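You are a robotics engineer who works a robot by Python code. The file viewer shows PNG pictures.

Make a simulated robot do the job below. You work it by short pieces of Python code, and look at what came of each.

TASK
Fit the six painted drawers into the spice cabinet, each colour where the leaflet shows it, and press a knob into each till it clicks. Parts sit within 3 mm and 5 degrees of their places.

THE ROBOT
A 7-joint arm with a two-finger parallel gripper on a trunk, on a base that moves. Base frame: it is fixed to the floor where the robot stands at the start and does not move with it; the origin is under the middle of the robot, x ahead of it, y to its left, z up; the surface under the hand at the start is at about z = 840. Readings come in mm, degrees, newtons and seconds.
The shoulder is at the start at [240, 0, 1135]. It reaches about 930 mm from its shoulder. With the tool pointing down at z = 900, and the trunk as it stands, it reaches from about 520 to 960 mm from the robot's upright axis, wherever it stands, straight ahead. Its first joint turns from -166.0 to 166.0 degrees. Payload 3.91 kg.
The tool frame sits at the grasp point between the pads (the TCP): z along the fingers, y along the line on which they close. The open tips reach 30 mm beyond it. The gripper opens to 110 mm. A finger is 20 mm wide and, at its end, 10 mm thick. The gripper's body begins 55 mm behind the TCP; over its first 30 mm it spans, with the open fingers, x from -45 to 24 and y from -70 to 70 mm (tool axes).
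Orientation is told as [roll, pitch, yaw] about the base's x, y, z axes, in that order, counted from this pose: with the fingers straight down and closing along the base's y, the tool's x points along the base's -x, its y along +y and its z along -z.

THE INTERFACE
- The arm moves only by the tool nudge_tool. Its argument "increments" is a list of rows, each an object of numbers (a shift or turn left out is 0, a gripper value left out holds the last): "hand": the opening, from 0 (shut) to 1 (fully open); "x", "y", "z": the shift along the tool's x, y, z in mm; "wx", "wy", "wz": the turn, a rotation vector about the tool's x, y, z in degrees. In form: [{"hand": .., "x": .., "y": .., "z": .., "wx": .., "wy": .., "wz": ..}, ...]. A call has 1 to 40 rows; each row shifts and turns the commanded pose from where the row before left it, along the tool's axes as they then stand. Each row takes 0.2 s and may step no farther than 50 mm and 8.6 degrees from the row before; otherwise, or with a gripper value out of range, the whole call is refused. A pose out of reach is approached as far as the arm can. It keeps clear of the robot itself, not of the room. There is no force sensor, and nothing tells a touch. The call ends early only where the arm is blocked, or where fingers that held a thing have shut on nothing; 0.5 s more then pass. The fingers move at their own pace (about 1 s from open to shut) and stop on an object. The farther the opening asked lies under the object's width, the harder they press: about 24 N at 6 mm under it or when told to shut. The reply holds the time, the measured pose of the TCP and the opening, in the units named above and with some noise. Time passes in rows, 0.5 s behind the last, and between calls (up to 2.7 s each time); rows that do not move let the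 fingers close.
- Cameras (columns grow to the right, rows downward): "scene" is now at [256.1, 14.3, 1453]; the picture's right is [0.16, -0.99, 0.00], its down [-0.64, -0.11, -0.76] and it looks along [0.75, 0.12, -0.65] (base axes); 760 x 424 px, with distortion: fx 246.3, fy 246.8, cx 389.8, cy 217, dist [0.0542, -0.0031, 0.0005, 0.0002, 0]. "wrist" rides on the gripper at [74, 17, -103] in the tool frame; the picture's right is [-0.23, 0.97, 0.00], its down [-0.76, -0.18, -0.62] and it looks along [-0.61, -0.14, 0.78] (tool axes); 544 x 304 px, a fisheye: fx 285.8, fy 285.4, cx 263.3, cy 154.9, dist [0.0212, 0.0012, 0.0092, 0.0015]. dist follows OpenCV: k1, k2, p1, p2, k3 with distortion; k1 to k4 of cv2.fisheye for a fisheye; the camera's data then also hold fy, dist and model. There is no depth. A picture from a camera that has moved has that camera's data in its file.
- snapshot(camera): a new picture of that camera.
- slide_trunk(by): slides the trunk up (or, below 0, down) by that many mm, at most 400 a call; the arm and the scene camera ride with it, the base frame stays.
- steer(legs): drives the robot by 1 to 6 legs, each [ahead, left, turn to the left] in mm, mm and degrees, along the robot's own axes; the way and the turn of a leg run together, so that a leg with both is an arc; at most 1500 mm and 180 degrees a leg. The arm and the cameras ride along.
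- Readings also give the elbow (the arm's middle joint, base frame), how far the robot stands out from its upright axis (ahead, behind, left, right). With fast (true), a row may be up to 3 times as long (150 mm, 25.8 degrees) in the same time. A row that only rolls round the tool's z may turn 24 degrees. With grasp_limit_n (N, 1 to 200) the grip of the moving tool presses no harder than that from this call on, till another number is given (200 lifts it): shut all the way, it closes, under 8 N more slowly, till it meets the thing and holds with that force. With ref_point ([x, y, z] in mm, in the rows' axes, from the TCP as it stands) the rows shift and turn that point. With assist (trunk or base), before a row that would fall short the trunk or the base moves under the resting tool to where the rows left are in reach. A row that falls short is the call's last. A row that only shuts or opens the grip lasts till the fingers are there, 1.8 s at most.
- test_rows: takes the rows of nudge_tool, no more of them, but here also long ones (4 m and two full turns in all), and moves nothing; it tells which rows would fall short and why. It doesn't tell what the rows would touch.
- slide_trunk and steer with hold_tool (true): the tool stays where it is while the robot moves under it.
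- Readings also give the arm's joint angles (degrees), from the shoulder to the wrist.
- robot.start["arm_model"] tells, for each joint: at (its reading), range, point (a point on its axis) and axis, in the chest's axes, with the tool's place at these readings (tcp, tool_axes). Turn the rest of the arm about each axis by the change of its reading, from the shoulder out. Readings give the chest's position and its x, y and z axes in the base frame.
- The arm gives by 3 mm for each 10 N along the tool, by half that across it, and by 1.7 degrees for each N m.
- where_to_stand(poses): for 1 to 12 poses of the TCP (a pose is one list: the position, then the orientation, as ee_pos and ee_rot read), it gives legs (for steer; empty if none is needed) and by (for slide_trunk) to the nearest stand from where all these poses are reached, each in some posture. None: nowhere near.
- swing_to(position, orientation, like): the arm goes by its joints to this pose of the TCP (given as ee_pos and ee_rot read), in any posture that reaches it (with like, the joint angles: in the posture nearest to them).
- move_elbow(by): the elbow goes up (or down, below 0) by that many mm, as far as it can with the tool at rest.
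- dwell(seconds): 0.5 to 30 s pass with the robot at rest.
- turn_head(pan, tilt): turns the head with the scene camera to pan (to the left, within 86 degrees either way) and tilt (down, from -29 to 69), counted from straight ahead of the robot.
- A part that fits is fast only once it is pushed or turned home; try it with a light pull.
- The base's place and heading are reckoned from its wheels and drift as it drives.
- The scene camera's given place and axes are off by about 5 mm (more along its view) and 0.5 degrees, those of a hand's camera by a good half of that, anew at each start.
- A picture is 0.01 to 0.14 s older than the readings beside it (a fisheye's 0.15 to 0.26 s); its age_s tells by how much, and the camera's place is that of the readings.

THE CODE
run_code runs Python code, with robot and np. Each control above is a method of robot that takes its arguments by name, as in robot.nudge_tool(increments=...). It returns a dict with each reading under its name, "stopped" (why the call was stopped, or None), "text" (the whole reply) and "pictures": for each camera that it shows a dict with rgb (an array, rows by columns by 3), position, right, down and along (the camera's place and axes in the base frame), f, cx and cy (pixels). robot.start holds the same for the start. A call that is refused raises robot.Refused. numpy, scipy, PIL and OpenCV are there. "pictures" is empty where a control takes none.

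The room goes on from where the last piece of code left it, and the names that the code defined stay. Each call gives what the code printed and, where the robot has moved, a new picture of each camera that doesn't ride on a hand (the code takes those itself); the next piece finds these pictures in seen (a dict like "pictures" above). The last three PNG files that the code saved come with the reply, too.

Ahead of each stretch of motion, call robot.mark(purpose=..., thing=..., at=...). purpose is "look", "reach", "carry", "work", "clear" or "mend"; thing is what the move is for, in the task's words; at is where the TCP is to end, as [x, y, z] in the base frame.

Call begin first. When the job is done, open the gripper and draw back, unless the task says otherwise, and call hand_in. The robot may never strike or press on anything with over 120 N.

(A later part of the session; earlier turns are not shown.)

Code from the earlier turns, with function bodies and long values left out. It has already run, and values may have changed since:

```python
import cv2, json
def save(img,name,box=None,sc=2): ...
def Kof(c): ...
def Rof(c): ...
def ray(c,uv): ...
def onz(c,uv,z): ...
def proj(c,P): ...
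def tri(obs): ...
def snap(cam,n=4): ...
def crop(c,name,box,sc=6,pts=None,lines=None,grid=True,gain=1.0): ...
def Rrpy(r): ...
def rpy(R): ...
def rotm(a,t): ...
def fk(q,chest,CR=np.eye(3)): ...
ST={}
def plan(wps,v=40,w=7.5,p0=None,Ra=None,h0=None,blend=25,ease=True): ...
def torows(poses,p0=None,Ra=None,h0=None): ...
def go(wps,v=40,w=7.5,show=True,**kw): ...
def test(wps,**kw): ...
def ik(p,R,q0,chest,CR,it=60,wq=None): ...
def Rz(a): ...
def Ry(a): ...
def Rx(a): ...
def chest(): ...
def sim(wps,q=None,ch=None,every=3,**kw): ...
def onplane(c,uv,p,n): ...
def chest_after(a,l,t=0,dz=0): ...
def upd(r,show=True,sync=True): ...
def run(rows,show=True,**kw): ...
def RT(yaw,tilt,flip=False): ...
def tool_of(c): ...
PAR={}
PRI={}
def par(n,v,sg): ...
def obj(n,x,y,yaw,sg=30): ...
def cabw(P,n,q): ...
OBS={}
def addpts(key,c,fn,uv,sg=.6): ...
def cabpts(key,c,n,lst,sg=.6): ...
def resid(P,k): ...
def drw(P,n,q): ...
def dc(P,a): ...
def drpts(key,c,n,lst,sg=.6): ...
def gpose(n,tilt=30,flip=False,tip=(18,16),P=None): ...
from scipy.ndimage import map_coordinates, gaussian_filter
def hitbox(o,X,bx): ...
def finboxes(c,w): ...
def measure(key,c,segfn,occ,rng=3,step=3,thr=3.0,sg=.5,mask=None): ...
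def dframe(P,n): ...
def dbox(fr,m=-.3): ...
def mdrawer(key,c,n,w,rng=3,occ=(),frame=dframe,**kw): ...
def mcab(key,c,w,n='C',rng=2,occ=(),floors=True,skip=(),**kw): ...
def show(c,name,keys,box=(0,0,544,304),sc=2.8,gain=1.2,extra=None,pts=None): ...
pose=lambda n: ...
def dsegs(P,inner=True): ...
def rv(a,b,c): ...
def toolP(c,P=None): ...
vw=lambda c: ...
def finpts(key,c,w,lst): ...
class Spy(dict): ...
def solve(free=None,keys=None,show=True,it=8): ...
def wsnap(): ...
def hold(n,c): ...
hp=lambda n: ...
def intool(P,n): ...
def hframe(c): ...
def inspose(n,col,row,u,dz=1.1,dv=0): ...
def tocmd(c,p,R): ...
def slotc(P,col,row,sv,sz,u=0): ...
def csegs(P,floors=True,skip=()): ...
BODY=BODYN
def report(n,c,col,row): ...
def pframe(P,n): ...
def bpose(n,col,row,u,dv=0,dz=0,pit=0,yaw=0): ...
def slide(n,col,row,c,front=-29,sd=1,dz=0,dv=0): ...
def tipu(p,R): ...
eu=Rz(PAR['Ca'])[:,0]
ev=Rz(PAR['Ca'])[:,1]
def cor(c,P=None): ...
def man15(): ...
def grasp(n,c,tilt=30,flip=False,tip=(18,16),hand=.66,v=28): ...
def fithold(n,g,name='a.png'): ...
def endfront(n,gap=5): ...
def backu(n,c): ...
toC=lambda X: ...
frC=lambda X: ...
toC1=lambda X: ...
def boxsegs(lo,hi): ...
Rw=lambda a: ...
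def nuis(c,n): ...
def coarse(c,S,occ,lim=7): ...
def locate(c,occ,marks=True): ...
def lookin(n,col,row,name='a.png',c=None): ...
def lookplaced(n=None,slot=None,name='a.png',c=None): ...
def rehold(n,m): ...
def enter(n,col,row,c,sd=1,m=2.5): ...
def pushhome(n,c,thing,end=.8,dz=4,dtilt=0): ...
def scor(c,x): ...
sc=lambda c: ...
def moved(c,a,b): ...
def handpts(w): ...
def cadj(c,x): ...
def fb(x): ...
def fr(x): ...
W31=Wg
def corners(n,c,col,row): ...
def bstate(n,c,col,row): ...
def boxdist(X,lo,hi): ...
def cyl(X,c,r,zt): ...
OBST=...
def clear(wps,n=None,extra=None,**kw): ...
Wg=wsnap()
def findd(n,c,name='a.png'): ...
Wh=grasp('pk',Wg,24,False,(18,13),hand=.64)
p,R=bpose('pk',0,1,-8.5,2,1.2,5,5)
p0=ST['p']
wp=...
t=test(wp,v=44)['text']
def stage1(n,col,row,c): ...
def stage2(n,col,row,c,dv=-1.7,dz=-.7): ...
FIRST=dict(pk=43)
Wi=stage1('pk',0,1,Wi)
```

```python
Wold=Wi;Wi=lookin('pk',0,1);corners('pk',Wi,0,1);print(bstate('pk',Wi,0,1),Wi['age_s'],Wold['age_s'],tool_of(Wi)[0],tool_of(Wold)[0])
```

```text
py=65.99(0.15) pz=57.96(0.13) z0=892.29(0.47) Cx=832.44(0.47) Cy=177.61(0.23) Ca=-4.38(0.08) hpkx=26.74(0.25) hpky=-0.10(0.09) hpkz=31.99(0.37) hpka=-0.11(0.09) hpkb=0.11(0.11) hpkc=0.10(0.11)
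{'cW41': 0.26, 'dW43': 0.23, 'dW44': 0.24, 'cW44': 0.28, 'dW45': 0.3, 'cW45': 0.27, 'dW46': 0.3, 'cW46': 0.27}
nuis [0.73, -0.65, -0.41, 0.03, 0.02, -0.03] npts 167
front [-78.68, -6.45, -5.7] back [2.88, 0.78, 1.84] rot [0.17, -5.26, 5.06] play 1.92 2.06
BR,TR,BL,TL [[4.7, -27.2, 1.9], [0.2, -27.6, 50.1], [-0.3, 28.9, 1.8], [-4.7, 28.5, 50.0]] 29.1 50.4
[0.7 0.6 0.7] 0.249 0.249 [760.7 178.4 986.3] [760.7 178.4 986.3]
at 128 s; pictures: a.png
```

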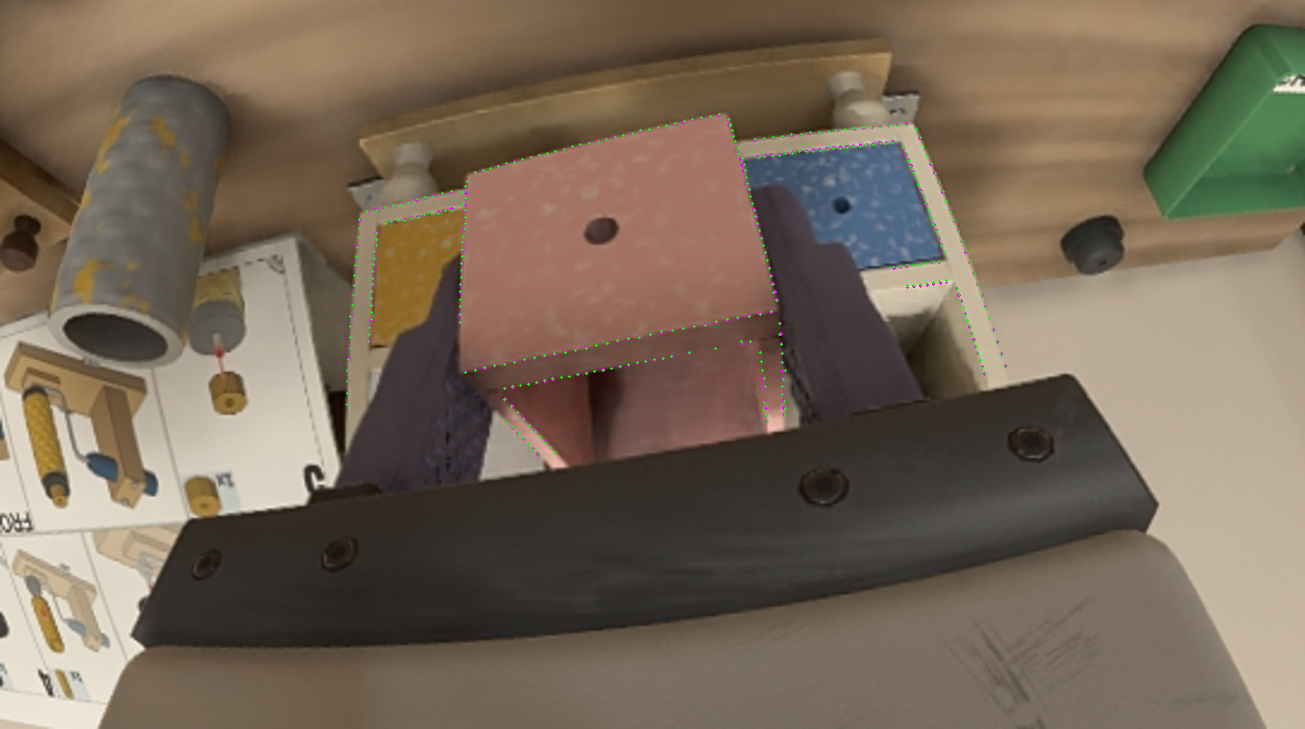

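```python
Z=[{'x':0.}]
def gos(wps,v=40,w=7.5,**kw): return run(torows(plan(wps,v,w))+Z,**kw)
seq=[(1,-.3,0,5.1,5),(2.5,-.5,-.1,4.7,4.5),(5,-.4,0,3.8,3.5),(7,-.3,0,3.2,2.8)]
run(torows([(*tocmd(Wi,*bpose('pk',0,1,*a)),0.) for a in seq])+Z)
Wi=lookin('pk',0,1);b=bstate('pk',Wi,0,1);print(b)
if b[0]>4.5:
    slide('pk',0,1,Wi,front=endfront('pk',5.5));Wi=lookin('pk',0,1,'a.png')
    if backu('pk',Wi)>41:
        pushhome('pk',Wi,'pink drawer',end=.3,dz=4);Wp=lookplaced('pk',(0,1),'b.png')
```

```text
None t 129.5 pos [766.3, 179.8, 987.7] rot [-0.1, -27.4, -1.8] w 56.5 err [-1.3 -0.2  0.1] [-0.3  0.2 -0.1] 
   q [22.0, 107.1, -91.9, 130.6, 75.4, -85.4, 108.1] elb [712.3, -170.3, 1237.2] chest [290.2, -39.4, 1135.6] base [154.6, -26.8, -4.5]
py=66.00(0.15) pz=57.94(0.13) z0=892.30(0.47) Cx=832.45(0.47) Cy=177.58(0.23) Ca=-4.42(0.08) hpkx=26.75(0.25) hpky=-0.10(0.09) hpkz=31.97(0.37) hpka=-0.13(0.09) hpkb=0.10(0.10) hpkc=0.11(0.10)
{'dW44': 0.24, 'cW44': 0.28, 'dW45': 0.3, 'cW45': 0.27, 'dW46': 0.3, 'cW46': 0.27, 'dW47': 0.24, 'cW47': 0.33}
nuis [0.19, 0.75, -0.21, -0.17, -0.0, 0.19] npts 177
front [-74.65, -3.31, -3.4] back [7.35, 0.87, 1.11] rot [-0.34, -3.16, 2.9] play 1.93 2.06
[6. 1. 0.]
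None t 131.4 pos [806.8, 179.2, 990.8] rot [0.5, -24.7, -4.7] w 56.5 err [ 0.  -0.3 -0.6] [-0.2 -0.2  0.2] 
   q [22.6, 106.0, -91.7, 123.3, 78.2, -84.1, 102.7] elb [713.2, -171.6, 1230.3] chest [290.1, -39.3, 1135.2] base [154.5, -26.8, -4.5]
py=66.00(0.15) pz=57.94(0.13) z0=892.30(0.47) Cx=832.48(0.46) Cy=177.57(0.23) Ca=-4.42(0.08) hpkx=26.77(0.24) hpky=-0.10(0.08) hpkz=31.94(0.36) hpka=-0.14(0.08) hpkb=0.12(0.10) hpkc=0.11(0.10)
{'dW45': 0.3, 'cW45': 0.27, 'dW46': 0.3, 'cW46': 0.27, 'dW47': 0.23, 'cW47': 0.33, 'dW48': 0.22, 'cW48': 0.37}
nuis [-0.6, 0.19, 0.49, 0.05, 0.02, 0.01] npts 399
front [-38.03, -0.53, 0.55] back [44.19, -0.41, 0.97] rot [0.39, -0.29, 0.08] play 1.94 2.03
None t 135.7 pos [810.4, 177.1, 993.9] rot [0.6, -24.4, -4.8] w 33.2 err [-2.5 -1.9 -1.5] [-0.1  0.1  0.1] 
   q [22.9, 106.3, -91.3, 122.4, 79.0, -84.0, 101.7] elb [713.7, -177.7, 1231.7] chest [290.2, -38.4, 1134.2] base [154.5, -26.8, -4.5]
nuis [1.06, 0.37, 0.71, 0.05, -0.07, -0.09] tip u -0.88
at 136 s; pictures: scene, a.png, b.png
```

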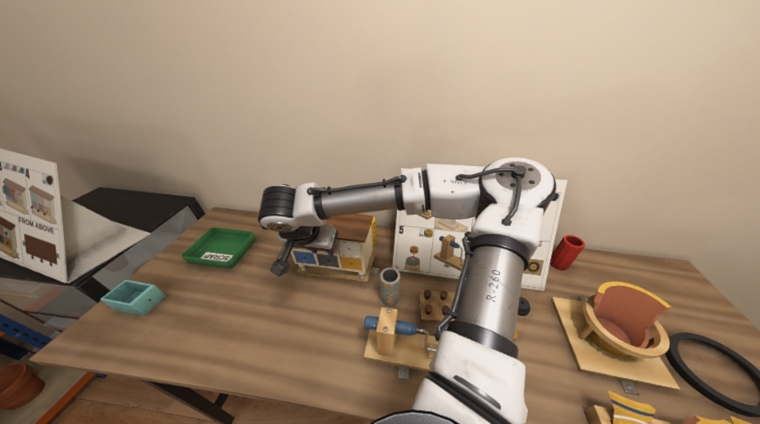

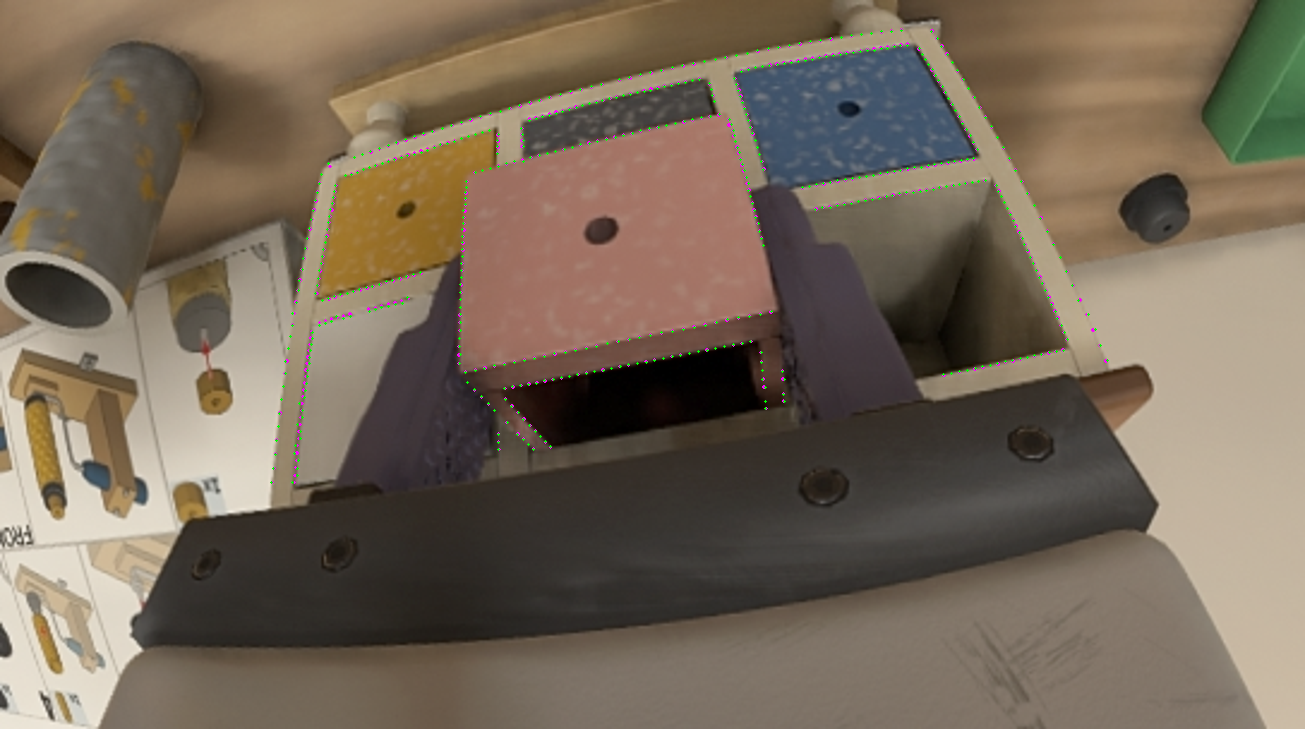

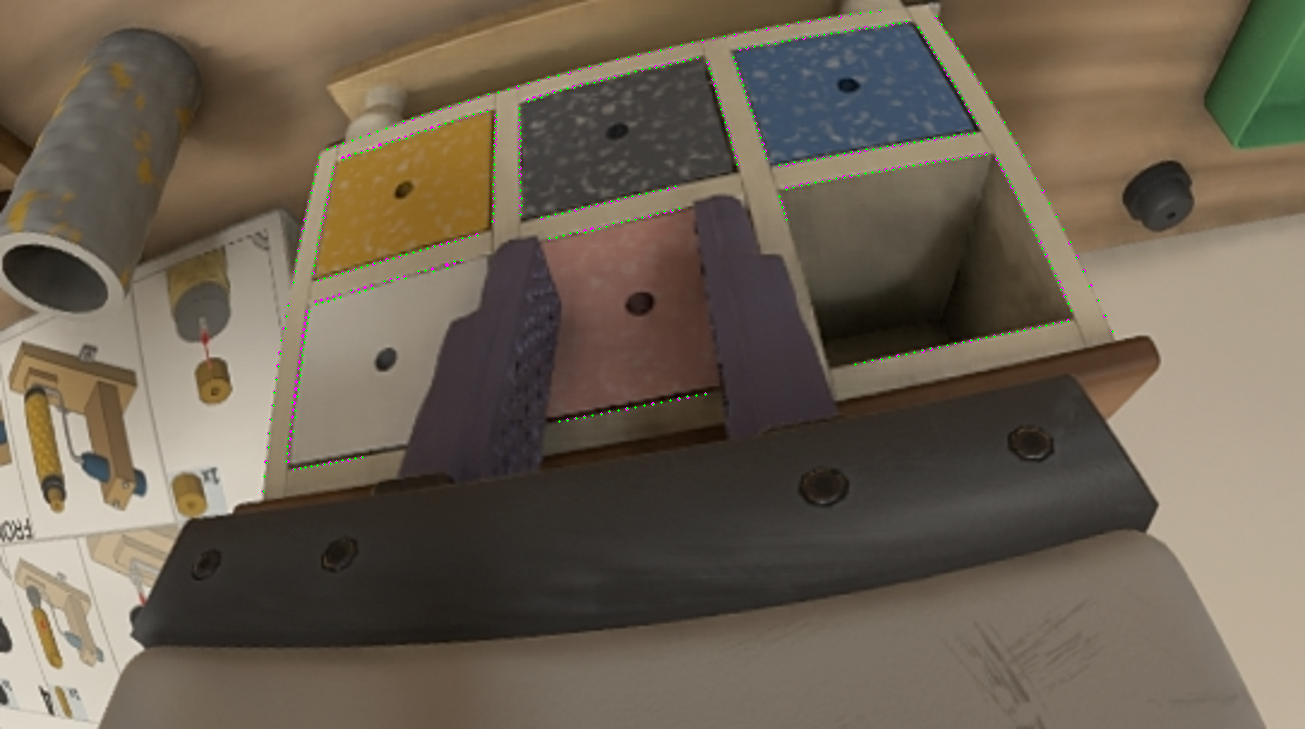

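```python
p,R=gpose('te',25,False,(18,14))
wp=[(ST['p']-eu*30+[0,0,5],None,None,20),([745,340,1000],RT(25,25),.64),(p-70*R[:,2],R)]
clear(wp);assert test(wp,v=44,w=8)['text'].startswith('every')
robot.mark(purpose='reach',thing='teal drawer',at=p.round().tolist())
gos(wp,v=44,w=8)
Wg=wsnap();findd('te',Wg)
```

```text
{'cab': (6, '0/45'), 'sleeve': (128, '0/45'), 'rod': (270, '1/45'), 'post': (106, '1/45'), 'table': (73, '44/45')} cab [6, 32, 37, 42, 47, 51, 56, 72, 87, 104, 120, 139, 159, 184, 205]
14 rows
None t 139.0 pos [710.5, 579.8, 943.9] rot [0.1, -24.7, 83.3] w 70.1 err [-1.7 -1.8 -1. ] [-0.3  0.1  0.2] 
   q [-28.9, 93.0, -93.7, 71.8, 88.3, -63.4, 14.0] elb [705.0, 133.3, 1145.3] chest [292.2, -39.0, 1126.8] base [154.5, -26.8, -4.5]
nuis [-0.06, -0.93, 0.45, -0.1, -0.04, 0.02] 0.38307845945577185
at 139 s; pictures: scene, a.png
```

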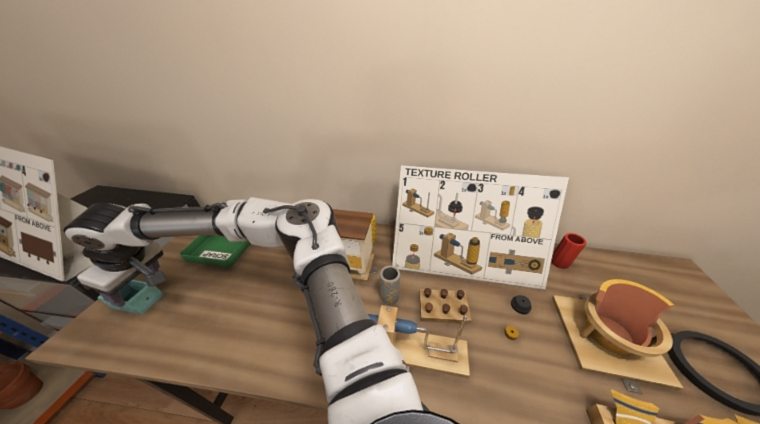

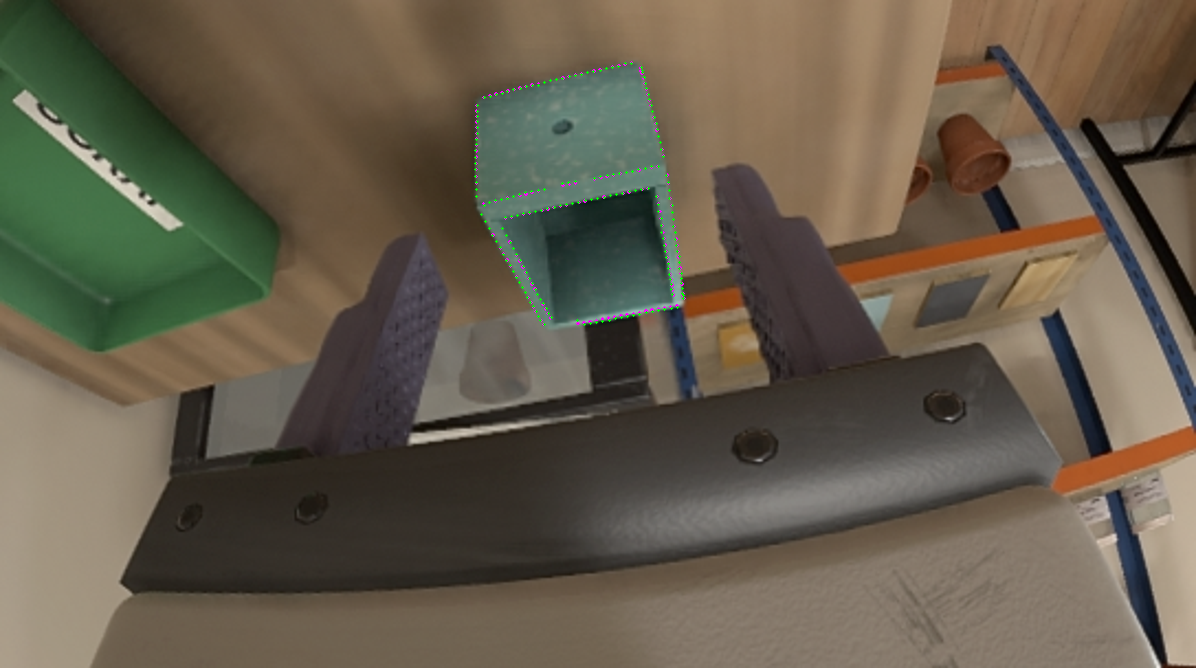

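```python
Wh=grasp('te',Wg,25,False,(18,14),hand=.64);fithold('te',Wh,'b.png');print(endfront('te'));FIRST['te']=int(Wh['_n'][1:])
assert 55<ST['w']<58
robot.mark(purpose='carry',thing='teal drawer',at=inspose('te',1,1,endfront('te'))[0].round().tolist())
p,R=bpose('te',1,1,-8.5,1.5,.8,5,5);p0=ST['p']
wp=[(p0+[0,-14,30],None,None,22),([715,420,975],RT(45,28)),(p-eu*30+ev*25,R),(p-eu*22,R,None,25),(p,R,None,12)]
clear(wp,'te');t=test(wp,v=44,w=8)['text'];assert t.startswith('every');gos(wp,v=44,w=8)
Wi=lookin('te',1,1);print(bstate('te',Wi,1,1))
import os;os.remove('b.png')
```

```text
None t 141.1 pos [714.9, 609.7, 880.9] rot [-0.1, -25.3, 82.9] w 56.0 err [-2.4 -3.5 -0.9] [-0.1 -0.1 -0. ] 
   q [-34.9, 85.8, -95.1, 61.5, 83.9, -58.6, 10.8] elb [682.4, 166.2, 1105.2] chest [290.7, -38.0, 1136.1] base [154.6, -26.8, -4.5]
htex=20.91(0.14) htey=0.11(0.09) htez=34.70(0.19) htea=0.13(0.12) hteb=-0.10(0.18) htec=-0.10(0.14)
{'dW51': 0.35}
bottom z 840.0
-30.53173931396841
{'cab': (4, '39/40'), 'sleeve': (179, '39/40'), 'rod': (317, '37/40'), 'post': (136, '38/40'), 'table': (9, '0/40')} cab [213, 201, 190, 169, 151, 137, 125, 109, 98, 84, 49, 35, 30, 4]
16 rows
None t 144.7 pos [747.6, 243.4, 984.9] rot [-0.6, -30.0, 0.9] w 56.0 err [-2.4 -1.3 -0.6] [-0.4  0.2 -0.1] 
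   q [9.9, 107.9, -94.4, 126.5, 74.0, -87.5, 113.1] elb [730.5, -96.6, 1243.6] chest [291.2, -39.3, 1134.2] base [154.5, -26.8, -4.5]
py=65.98(0.15) pz=57.94(0.13) z0=892.28(0.45) Cx=832.44(0.45) Cy=177.57(0.22) Ca=-4.37(0.08) htex=21.05(0.25) htey=0.14(0.10) htez=34.55(0.36) htea=0.16(0.11) hteb=-0.07(0.15) htec=-0.16(0.13)
{'cW47': 0.34, 'dW48': 0.22, 'cW48': 0.37, 'cW49': 0.35, 'gW50': 0.35, 'dW51': 0.34, 'dW52': 0.32, 'cW52': 0.39}
nuis [-0.02, -0.14, -0.55, 0.07, -0.03, -0.01] npts 160
front [-89.88, -7.64, -6.5] back [-7.95, -0.7, 0.45] rot [-0.05, -4.84, 4.83] play 1.95 2.04
[-10.   -0.8  -0.7]
at 145 s; pictures: scene, a.png
```

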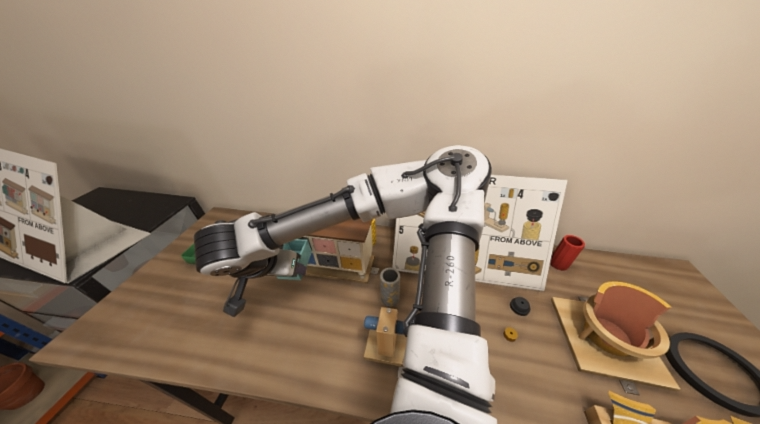

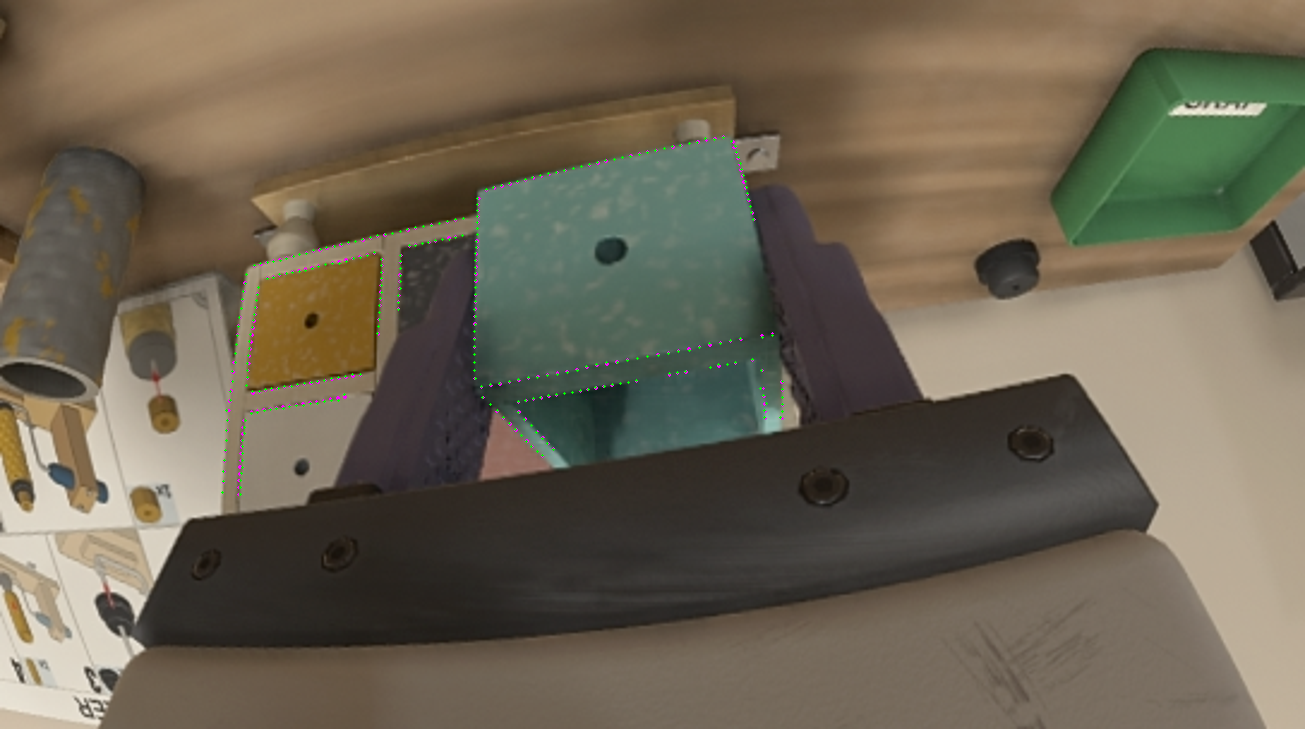

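```python
gos([(*tocmd(Wi,*bpose('te',1,1,-2.2,.6,.6,5,5)),None,6)]);Wi=lookin('te',1,1);corners('te',Wi,1,1);b=bstate('te',Wi,1,1);print(b)
if b[0]>-3.3 and -.7<b[1]<1.5 and -.7<b[2]<1.5:
    seq=[(-1.7,-.5,-.2,5,5),(0,-.7,-.2,5,5),(2.5,-.6,-.1,4.7,4.5),(5,-.4,0,3.8,3.5),(7,-.3,0,3.2,2.8)]
    run(torows([(*tocmd(Wi,*bpose('te',1,1,*a)),0.) for a in seq])+Z)
    Wi=lookin('te',1,1);b=bstate('te',Wi,1,1);print(b)
    if b[0]>4.5:
        slide('te',1,1,Wi,front=endfront('te',5.5));Wi=lookin('te',1,1,'a.png')
        if backu('te',Wi)>44:
            pushhome('te',Wi,'teal drawer',end=.3,dz=4);Wp=lookplaced('te',(1,1),'a.png')
```

```text
None t 145.8 pos [756.8, 244.3, 985.8] rot [0.1, -30.5, 0.6] w 56.0 err [-1.1 -0.9 -0.7] [-0.  -0.1 -0.2] 
   q [10.3, 107.6, -94.5, 125.7, 73.2, -87.0, 112.4] elb [730.9, -102.0, 1241.2] chest [291.2, -39.3, 1134.3] base [154.6, -26.8, -4.5]
py=65.99(0.15) pz=57.98(0.13) z0=892.26(0.45) Cx=832.46(0.45) Cy=177.61(0.22) Ca=-4.37(0.08) htex=21.08(0.24) htey=0.12(0.09) htez=34.56(0.35) htea=0.16(0.10) hteb=-0.03(0.13) htec=-0.18(0.12)
{'cW48': 0.36, 'cW49': 0.34, 'gW50': 0.35, 'dW51': 0.35, 'dW52': 0.31, 'cW52': 0.38, 'dW53': 0.33, 'cW53': 0.39}
nuis [0.51, -0.82, -0.21, 0.02, -0.06, 0.01] npts 180
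front [-80.78, -5.88, -5.34] back [1.13, 1.05, 2.2] rot [0.52, -5.23, 4.84] play 1.97 2.04
BR,TR,BL,TL [[2.8, -26.9, 2.1], [-1.5, -27.6, 50.2], [-1.9, 29.1, 2.3], [-6.3, 28.5, 50.5]] 29.1 50.4
[-1.1  0.7  1.1]
None t 147.1 pos [765.7, 246.3, 988.5] rot [-0.3, -28.4, -0.8] w 56.0 err [-0.5 -0.1  0.2] [-0.1 -0.1  0.3] 
   q [10.2, 107.0, -93.9, 123.0, 75.4, -87.4, 110.8] elb [731.9, -100.2, 1234.3] chest [291.3, -39.3, 1134.3] base [154.6, -26.8, -4.5]
py=66.01(0.15) pz=58.01(0.13) z0=892.25(0.45) Cx=832.52(0.45) Cy=177.67(0.21) Ca=-4.38(0.08) htex=21.12(0.24) htey=0.13(0.09) htez=34.52(0.35) htea=0.17(0.09) hteb=-0.02(0.12) htec=-0.22(0.12)
{'gW50': 0.35, 'dW51': 0.36, 'dW52': 0.31, 'cW52': 0.38, 'dW53': 0.32, 'cW53': 0.39, 'dW54': 0.26, 'cW54': 0.46}
nuis [0.27, -1.17, -0.92, 0.01, -0.06, 0.06] npts 184
front [-73.29, -4.71, -3.55] back [9.0, -0.06, 1.03] rot [-0.02, -3.18, 3.23] play 1.98 2.05
[ 7.7 -0.1 -0. ]
None t 148.8 pos [809.7, 247.7, 991.0] rot [-0.1, -25.1, -4.4] w 56.0 err [-1.   0.1 -1.7] [-0.  0. -0.] 
   q [10.6, 105.4, -93.7, 114.3, 78.2, -86.6, 104.9] elb [735.0, -104.3, 1230.0] chest [290.6, -39.2, 1135.5] base [154.5, -26.9, -4.5]
py=66.02(0.14) pz=58.02(0.13) z0=892.23(0.45) Cx=832.58(0.45) Cy=177.65(0.21) Ca=-4.38(0.07) htex=21.12(0.24) htey=0.14(0.08) htez=34.52(0.35) htea=0.18(0.09) hteb=-0.01(0.11) htec=-0.23(0.11)
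{'dW52': 0.3, 'cW52': 0.38, 'dW53': 0.32, 'cW53': 0.39, 'dW54': 0.26, 'cW54': 0.46, 'dW55': 0.26, 'cW55': 0.41}
nuis [-1.69, -0.02, 0.44, -0.05, 0.07, -0.04] npts 368
front [-35.13, 1.16, 1.1] back [47.43, 0.66, 0.75] rot [0.04, 0.24, -0.34] play 1.99 2.04
None t 153.4 pos [814.8, 246.7, 997.2] rot [-0.2, -24.6, -4.2] w 33.3 err [-5.4 -0.1  0.5] [-0.1  0.5  0.2] 
   q [10.9, 106.3, -93.5, 113.1, 79.6, -85.8, 103.2] elb [736.2, -104.7, 1229.7] chest [289.9, -39.2, 1133.6] base [154.4, -26.8, -4.5]
nuis [0.86, -0.54, -0.82, 0.01, -0.05, -0.02] tip u -0.83
at 153 s; pictures: scene, a.png
```

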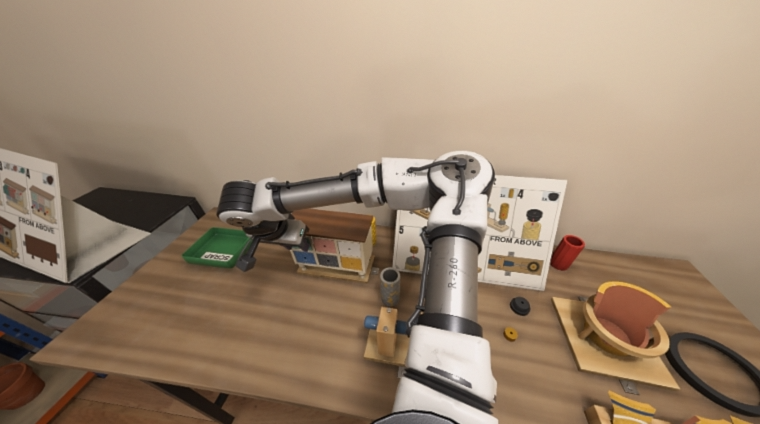

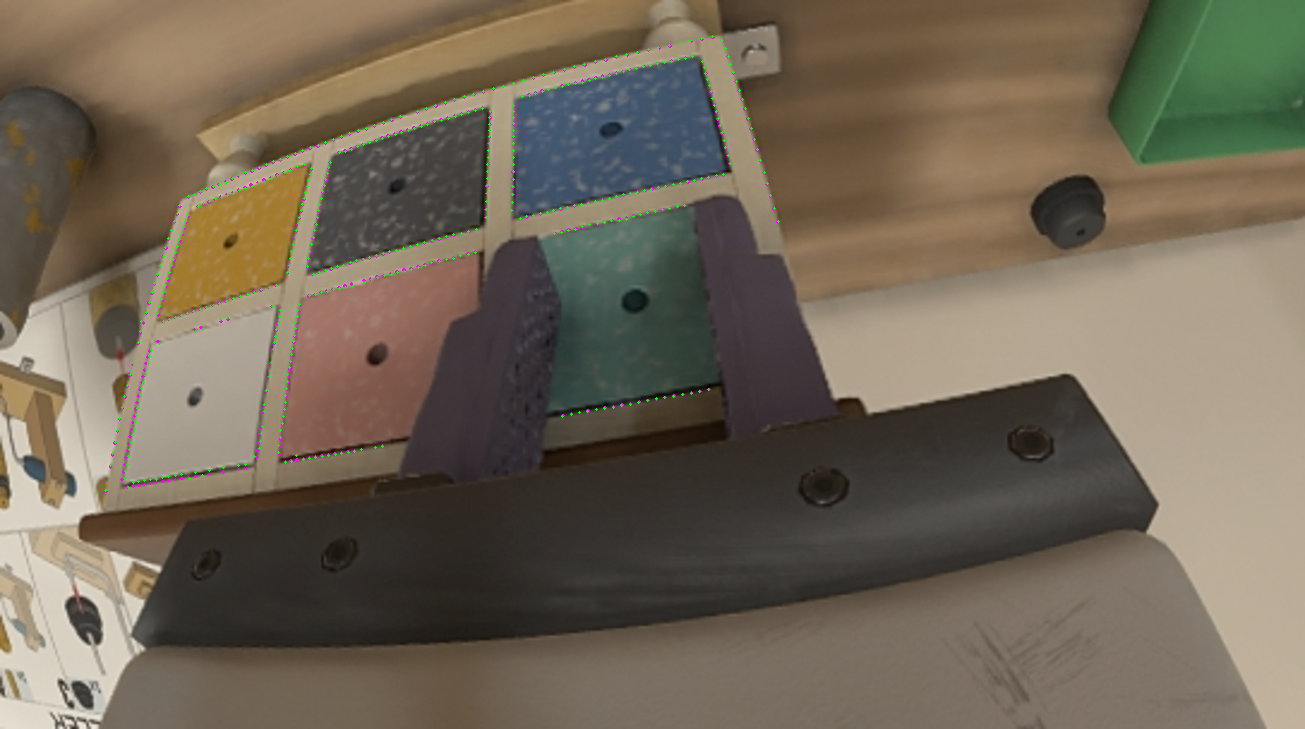

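```python
V=lambda i:OBS['cW%d'%i][0]
crop(V(36),'a.png',(0,40,115,150),10,gain=1.7);crop(V(11),'b.png',(0,100,100,190),11,gain=1.8);crop(W31,'c.png',(70,140,160,220),11,gain=1.5)
```

```text
at 153 s; pictures: a.png, b.png, c.png
```

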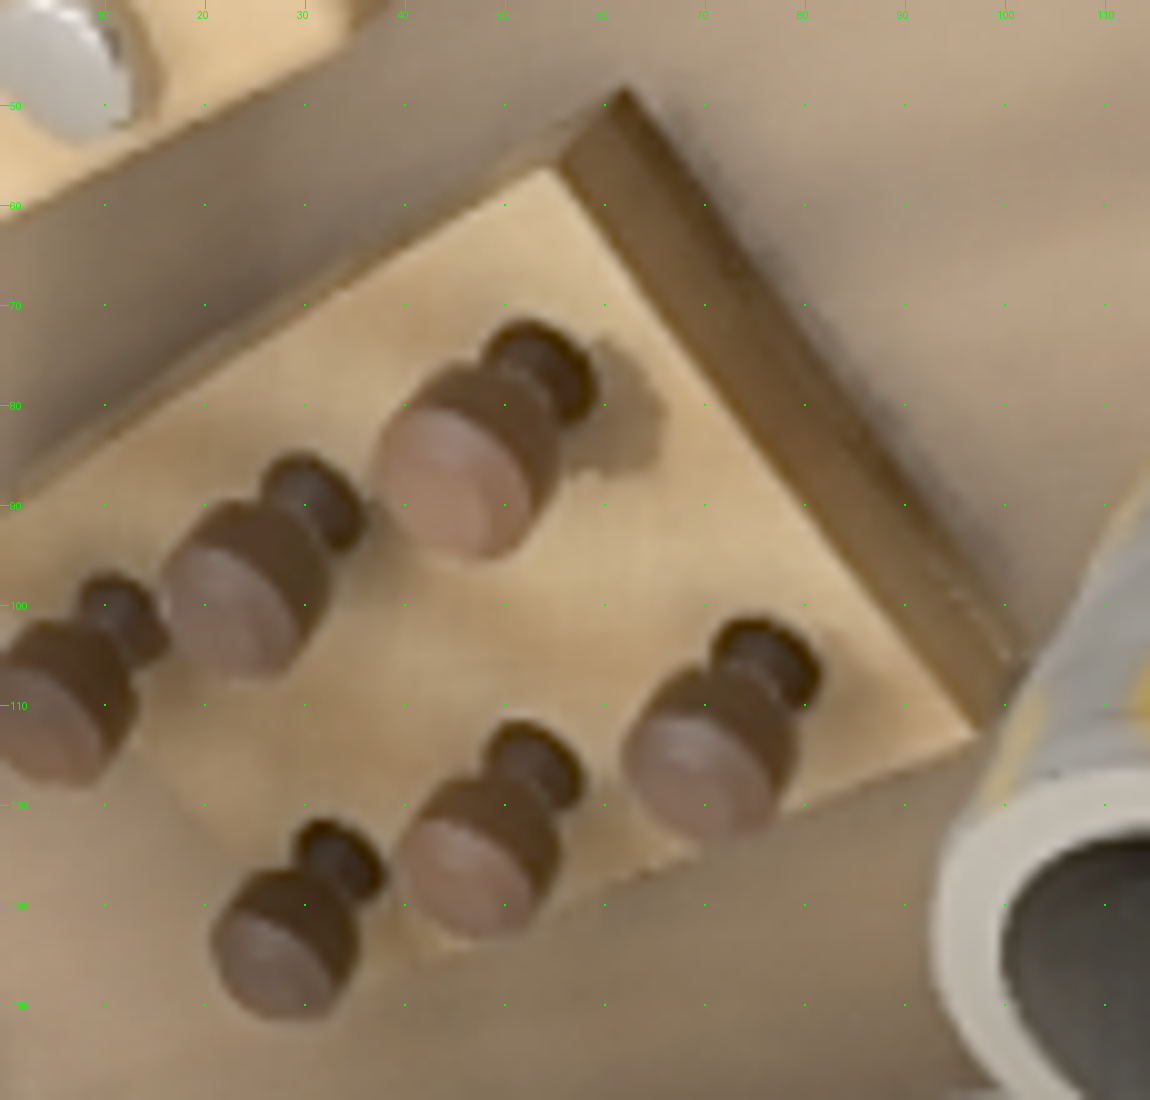

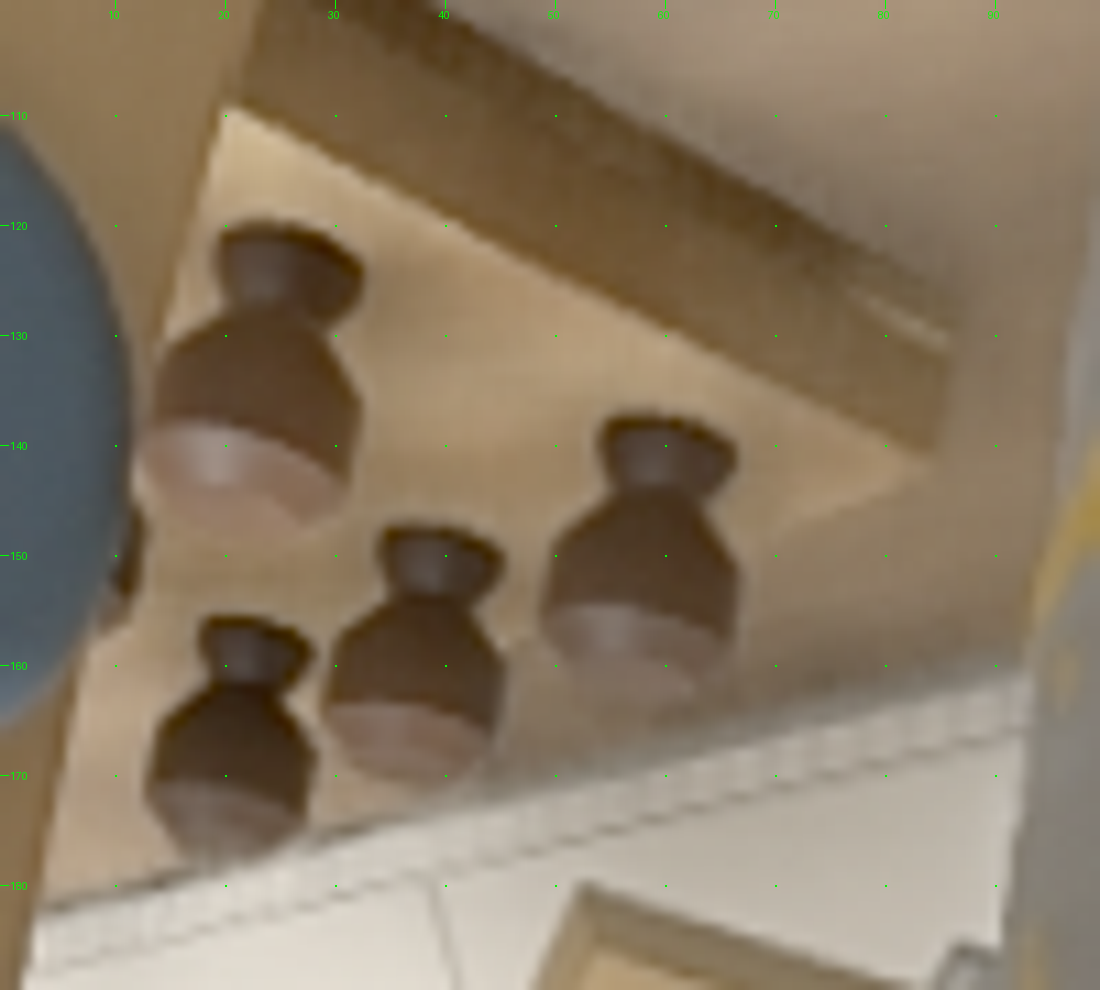

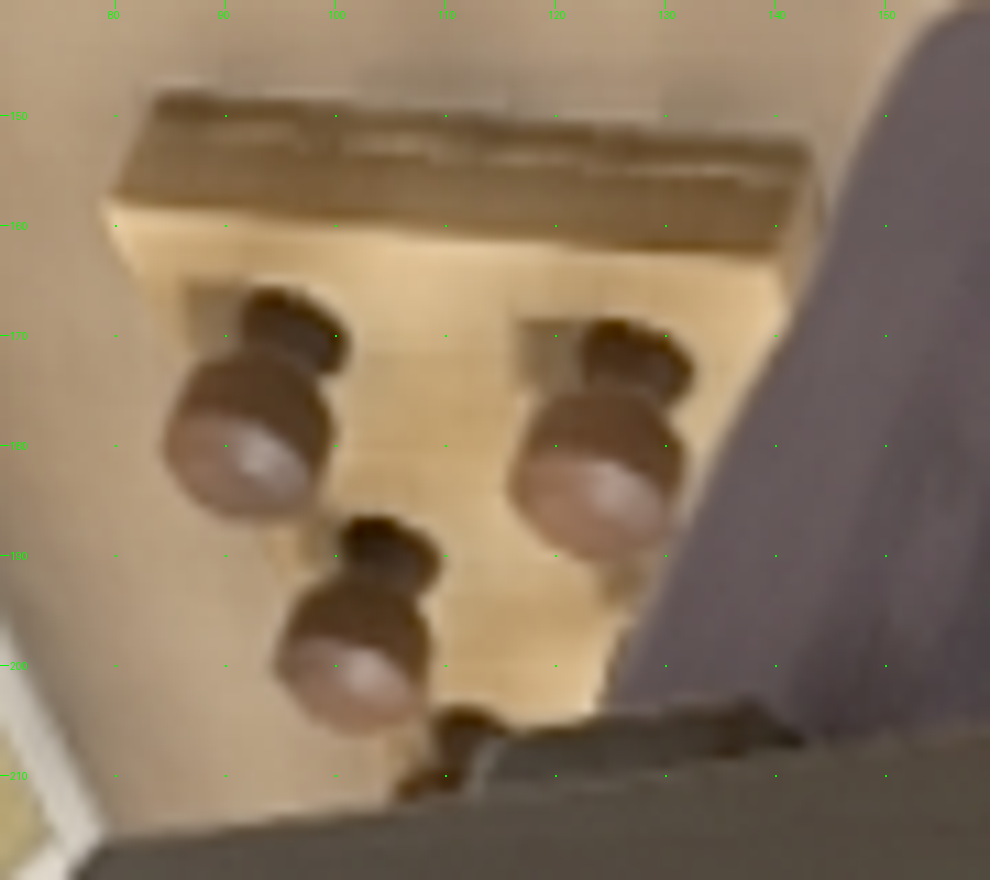

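```python
A1=tri([(cor(V(36)),(54.3,56.3)),(cor(V(11)),(19.7,109))]);A2=tri([(cor(V(36)),(97,113)),(cor(V(11)),(84.3,141.3))]);print(A1,A2)
zb=(A1[0][2]+A2[0][2])/2
Bc=onz(cor(V(36)),[(53.5,77),(30.7,90),(12,101.7),(76,106.3),(53,116.3),(33.5,125.7)],zb+1);print(Bc)
for n,v,sg in[('zb',zb,2),('r0',6.5,1),('h0',1.5,.7),('rn',4,1),('hn',8,2),('rh',9,1),('h1',16,2),('h2',20.5,2),('rt',6,1),('ht',23.5,2)]:par('K'+n,v,sg)
for i in range(6):par('k%dx'%i,Bc[i,0],5);par('k%dy'%i,Bc[i,1],5)
par('Krp',2.8,.5);par('Klp',8,2)
def kprof(P,peg=False):
    q=[(0,P['Kr0']),(P['Kh0'],P['Kr0']),(P['Khn'],P['Krn']),(P['Kh1'],P['Krh']),(P['Kh2'],P['Krh']),(P['Kht'],P['Krt'])];q=np.array(q)
    o=[q[0]]
    for i,m in enumerate((1,4,6,3,3)):o+=list(np.linspace(q[i],q[i+1],m+1)[1:])
    if peg:o=[(-P['Klp']*t,P['Krp']) for t in np.linspace(1,0,6)]+o
    return np.array(o)
_an=np.linspace(0,2*np.pi,40,endpoint=False)
def kpts(P,fr,peg=False):
    pr=kprof(P,peg);Q=np.stack([pr[:,1,None]*np.cos(_an),pr[:,1,None]*np.sin(_an),pr[:,0,None]+0*_an],-1);return Q.reshape(-1,3)@fr[1].T+fr[0]
kstand=lambda i:(lambda P:(np.array([P['k%dx'%i],P['k%dy'%i],P['Kzb']]),np.eye(3)))
def ksil(c,fr,peg=False,S=6):
    uv=proj(cor(c),kpts(PAR,fr,peg));o=np.floor(uv.min(0))-4;q=((uv-o)*S).round().astype(np.int32);m=np.zeros(tuple((q.max(0)+4*S)[::-1]),np.uint8);r=q.reshape(-1,len(_an),2)
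    for a,b in zip(r[:-1],r[1:]):cv2.fillConvexPoly(m,cv2.convexHull(np.r_[a,b]),1)
    dt=cv2.distanceTransform(m,cv2.DIST_L2,3);g=gaussian_filter(m.astype(float),S*.7);gy,gx=np.gradient(g)
    ii=np.where(dt[q[:,1],q[:,0]]<1.3)[0];nn=-np.c_[gx[q[ii,1],q[ii,0]],gy[q[ii,1],q[ii,0]]];nn/=np.linalg.norm(nn,axis=1,keepdims=True)+1e-9
    def inside(u,marg=2):
        md=cv2.dilate(m,np.ones((2*marg*S+1,)*2));k=((u-o)*S).round().astype(int);ok=(k>=0).all(1)&(k[:,0]<m.shape[1])&(k[:,1]<m.shape[0]);out=np.zeros(len(u),bool);out[ok]=md[k[ok,1],k[ok,0]]>0;return out
    return ii,uv[ii],nn,inside
def edges(c,uv,nn,rng,thr=3,wid=(-.5,.5)):
    if '_g' not in c: c['_g']=gaussian_filter(c['rgb'].astype(float),(.5,.5,0))
    ds=np.arange(-rng-.5,rng+.51,.25);keep=[];M=[];tg=np.c_[-nn[:,1],nn[:,0]]
    for j in range(len(uv)):
        G=uv[j]+ds[:,None,None]*nn[j]+np.array(wid)[None,:,None]*tg[j]
        pr=np.stack([map_coordinates(c['_g'][...,k],[G[...,1],G[...,0]],order=1,mode='nearest').mean(1) for k in range(3)],1)
        g=np.linalg.norm(pr[4:]-pr[:-4],axis=1)/1.73;dd=ds[2:-2];m=(g*np.exp(-.5*(dd/(rng*1.2))**2)).argmax()
        while 0<m<len(g)-1 and max(g[m-1],g[m+1])>g[m]: m+=1 if g[m+1]>g[m-1] else -1
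        if g[m]<thr or m in(0,len(g)-1): continue
        lo,hi=max(0,m-3),min(len(g),m+4);wg=np.maximum(g[lo:hi]-.6*g[m],0);keep.append(j);M.append(uv[j]+nn[j]*(wg@dd[lo:hi])/wg.sum())
    return np.array(keep,int),np.array(M)
def mknob(key,c,frf,rng=2,others=(),occ=(),peg=False,thr=4):
    OBS.pop(key,None);ii,uv,nn,_=ksil(c,frf(PAR),peg)
    ui=np.clip(uv.round().astype(int),0,[543,303]);ok=(uv[:,0]>3)&(uv[:,0]<540)&(uv[:,1]>3)&(uv[:,1]<300)&(BODY[ui[:,1],ui[:,0]]==0)
    X=kpts(PAR,frf(PAR),peg)[ii]
    for bx in occ: ok&=~hitbox(cor(c)['position'],X,bx)
    for f in others: ok&=~ksil(c,f(PAR))[3](uv)
    ii,uv,nn=ii[ok],uv[ok],nn[ok];kp,M=edges(c,uv,nn,rng,thr)
    if len(kp)<10:return False
    jj=ii[kp];OBS[key]=(c,lambda P:kpts(P,frf(P),peg)[jj],M,nn[kp],.4);return True
LEFT=list(range(6));KS=['K'+n for n in('zb','r0','h0','rn','hn','rh','h1','h2','rt','ht')];kxy=lambda L:['k%d%s'%(i,a) for i in L for a in 'xy']
def mknobs(c,L=None,rng=2):
    return [k for i in (LEFT if L is None else L) for k in['K%d%s'%(i,c['_n'])] if mknob(k,c,kstand(i),rng,[kstand(j) for j in LEFT if j!=i],finboxes(c,c.get('w',56)))]
for x in vw(W31)[:3]:PRI[x]=(0,3)
for rng in(3,2,1.5):
    keys=mknobs(V(36),rng=rng)+mknobs(V(11),[0,3,4,5],rng)+mknobs(V(40),[0,1,4,5],rng)+(mknobs(W31,[2,4,5],rng+1.5) if rng<3 else[])
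    solve(KS+kxy(LEFT)+vw(W31),keys,show=rng<2)
KK=keys
show(V(36),'a.png',[k for k in keys if k.endswith('W36')],(0,40,115,150),8,gain=1.6);show(V(11),'b.png',[k for k in keys if k.endswith('W11')],(0,100,100,190),9,gain=1.6)
```

```text
(array([722.2, -77.5, 858.9]), [array([1.5, 0.5]), array([-1.8,  0.1])]) (array([802. , -77.8, 856. ]), [array([0.8, 0.2]), array([-0.9,  0.1])])
[[ 740.6  -96.9  858.5]
 [ 741.9 -139.3  858.5]
 [ 743.6 -181.4  858.5]
 [ 782.9  -96.1  858.5]
 [ 783.9 -137.8  858.5]
 [ 785.5 -180.2  858.5]]
Kzb=858.39(0.12) Kr0=6.67(0.07) Kh0=1.64(0.64) Krn=6.07(0.14) Khn=5.61(0.50) Krh=9.29(0.07) Kh1=13.55(0.28) Kh2=19.47(0.21) Krt=6.78(0.28) Kht=22.66(0.24) k0x=740.83(0.07) k0y=-95.30(0.17) k1x=741.95(0.07) k1y=-137.59(0.21) k2x=743.12(0.10) k2y=-179.79(0.27) k3x=782.48(0.14) k3y=-93.88(0.21) k4x=783.87(0.08) k4y=-135.37(0.19) k5x=785.29(0.09) k5y=-176.92(0.22)
{'K5W11': 0.75, 'K0W40': 0.32, 'K1W40': 0.46, 'K4W40': 0.21, 'K5W40': 0.23, 'K2W31': 1.07, 'K4W31': 1.12, 'K5W31': 1.13}
at 153 s; pictures: a.png, b.png
```

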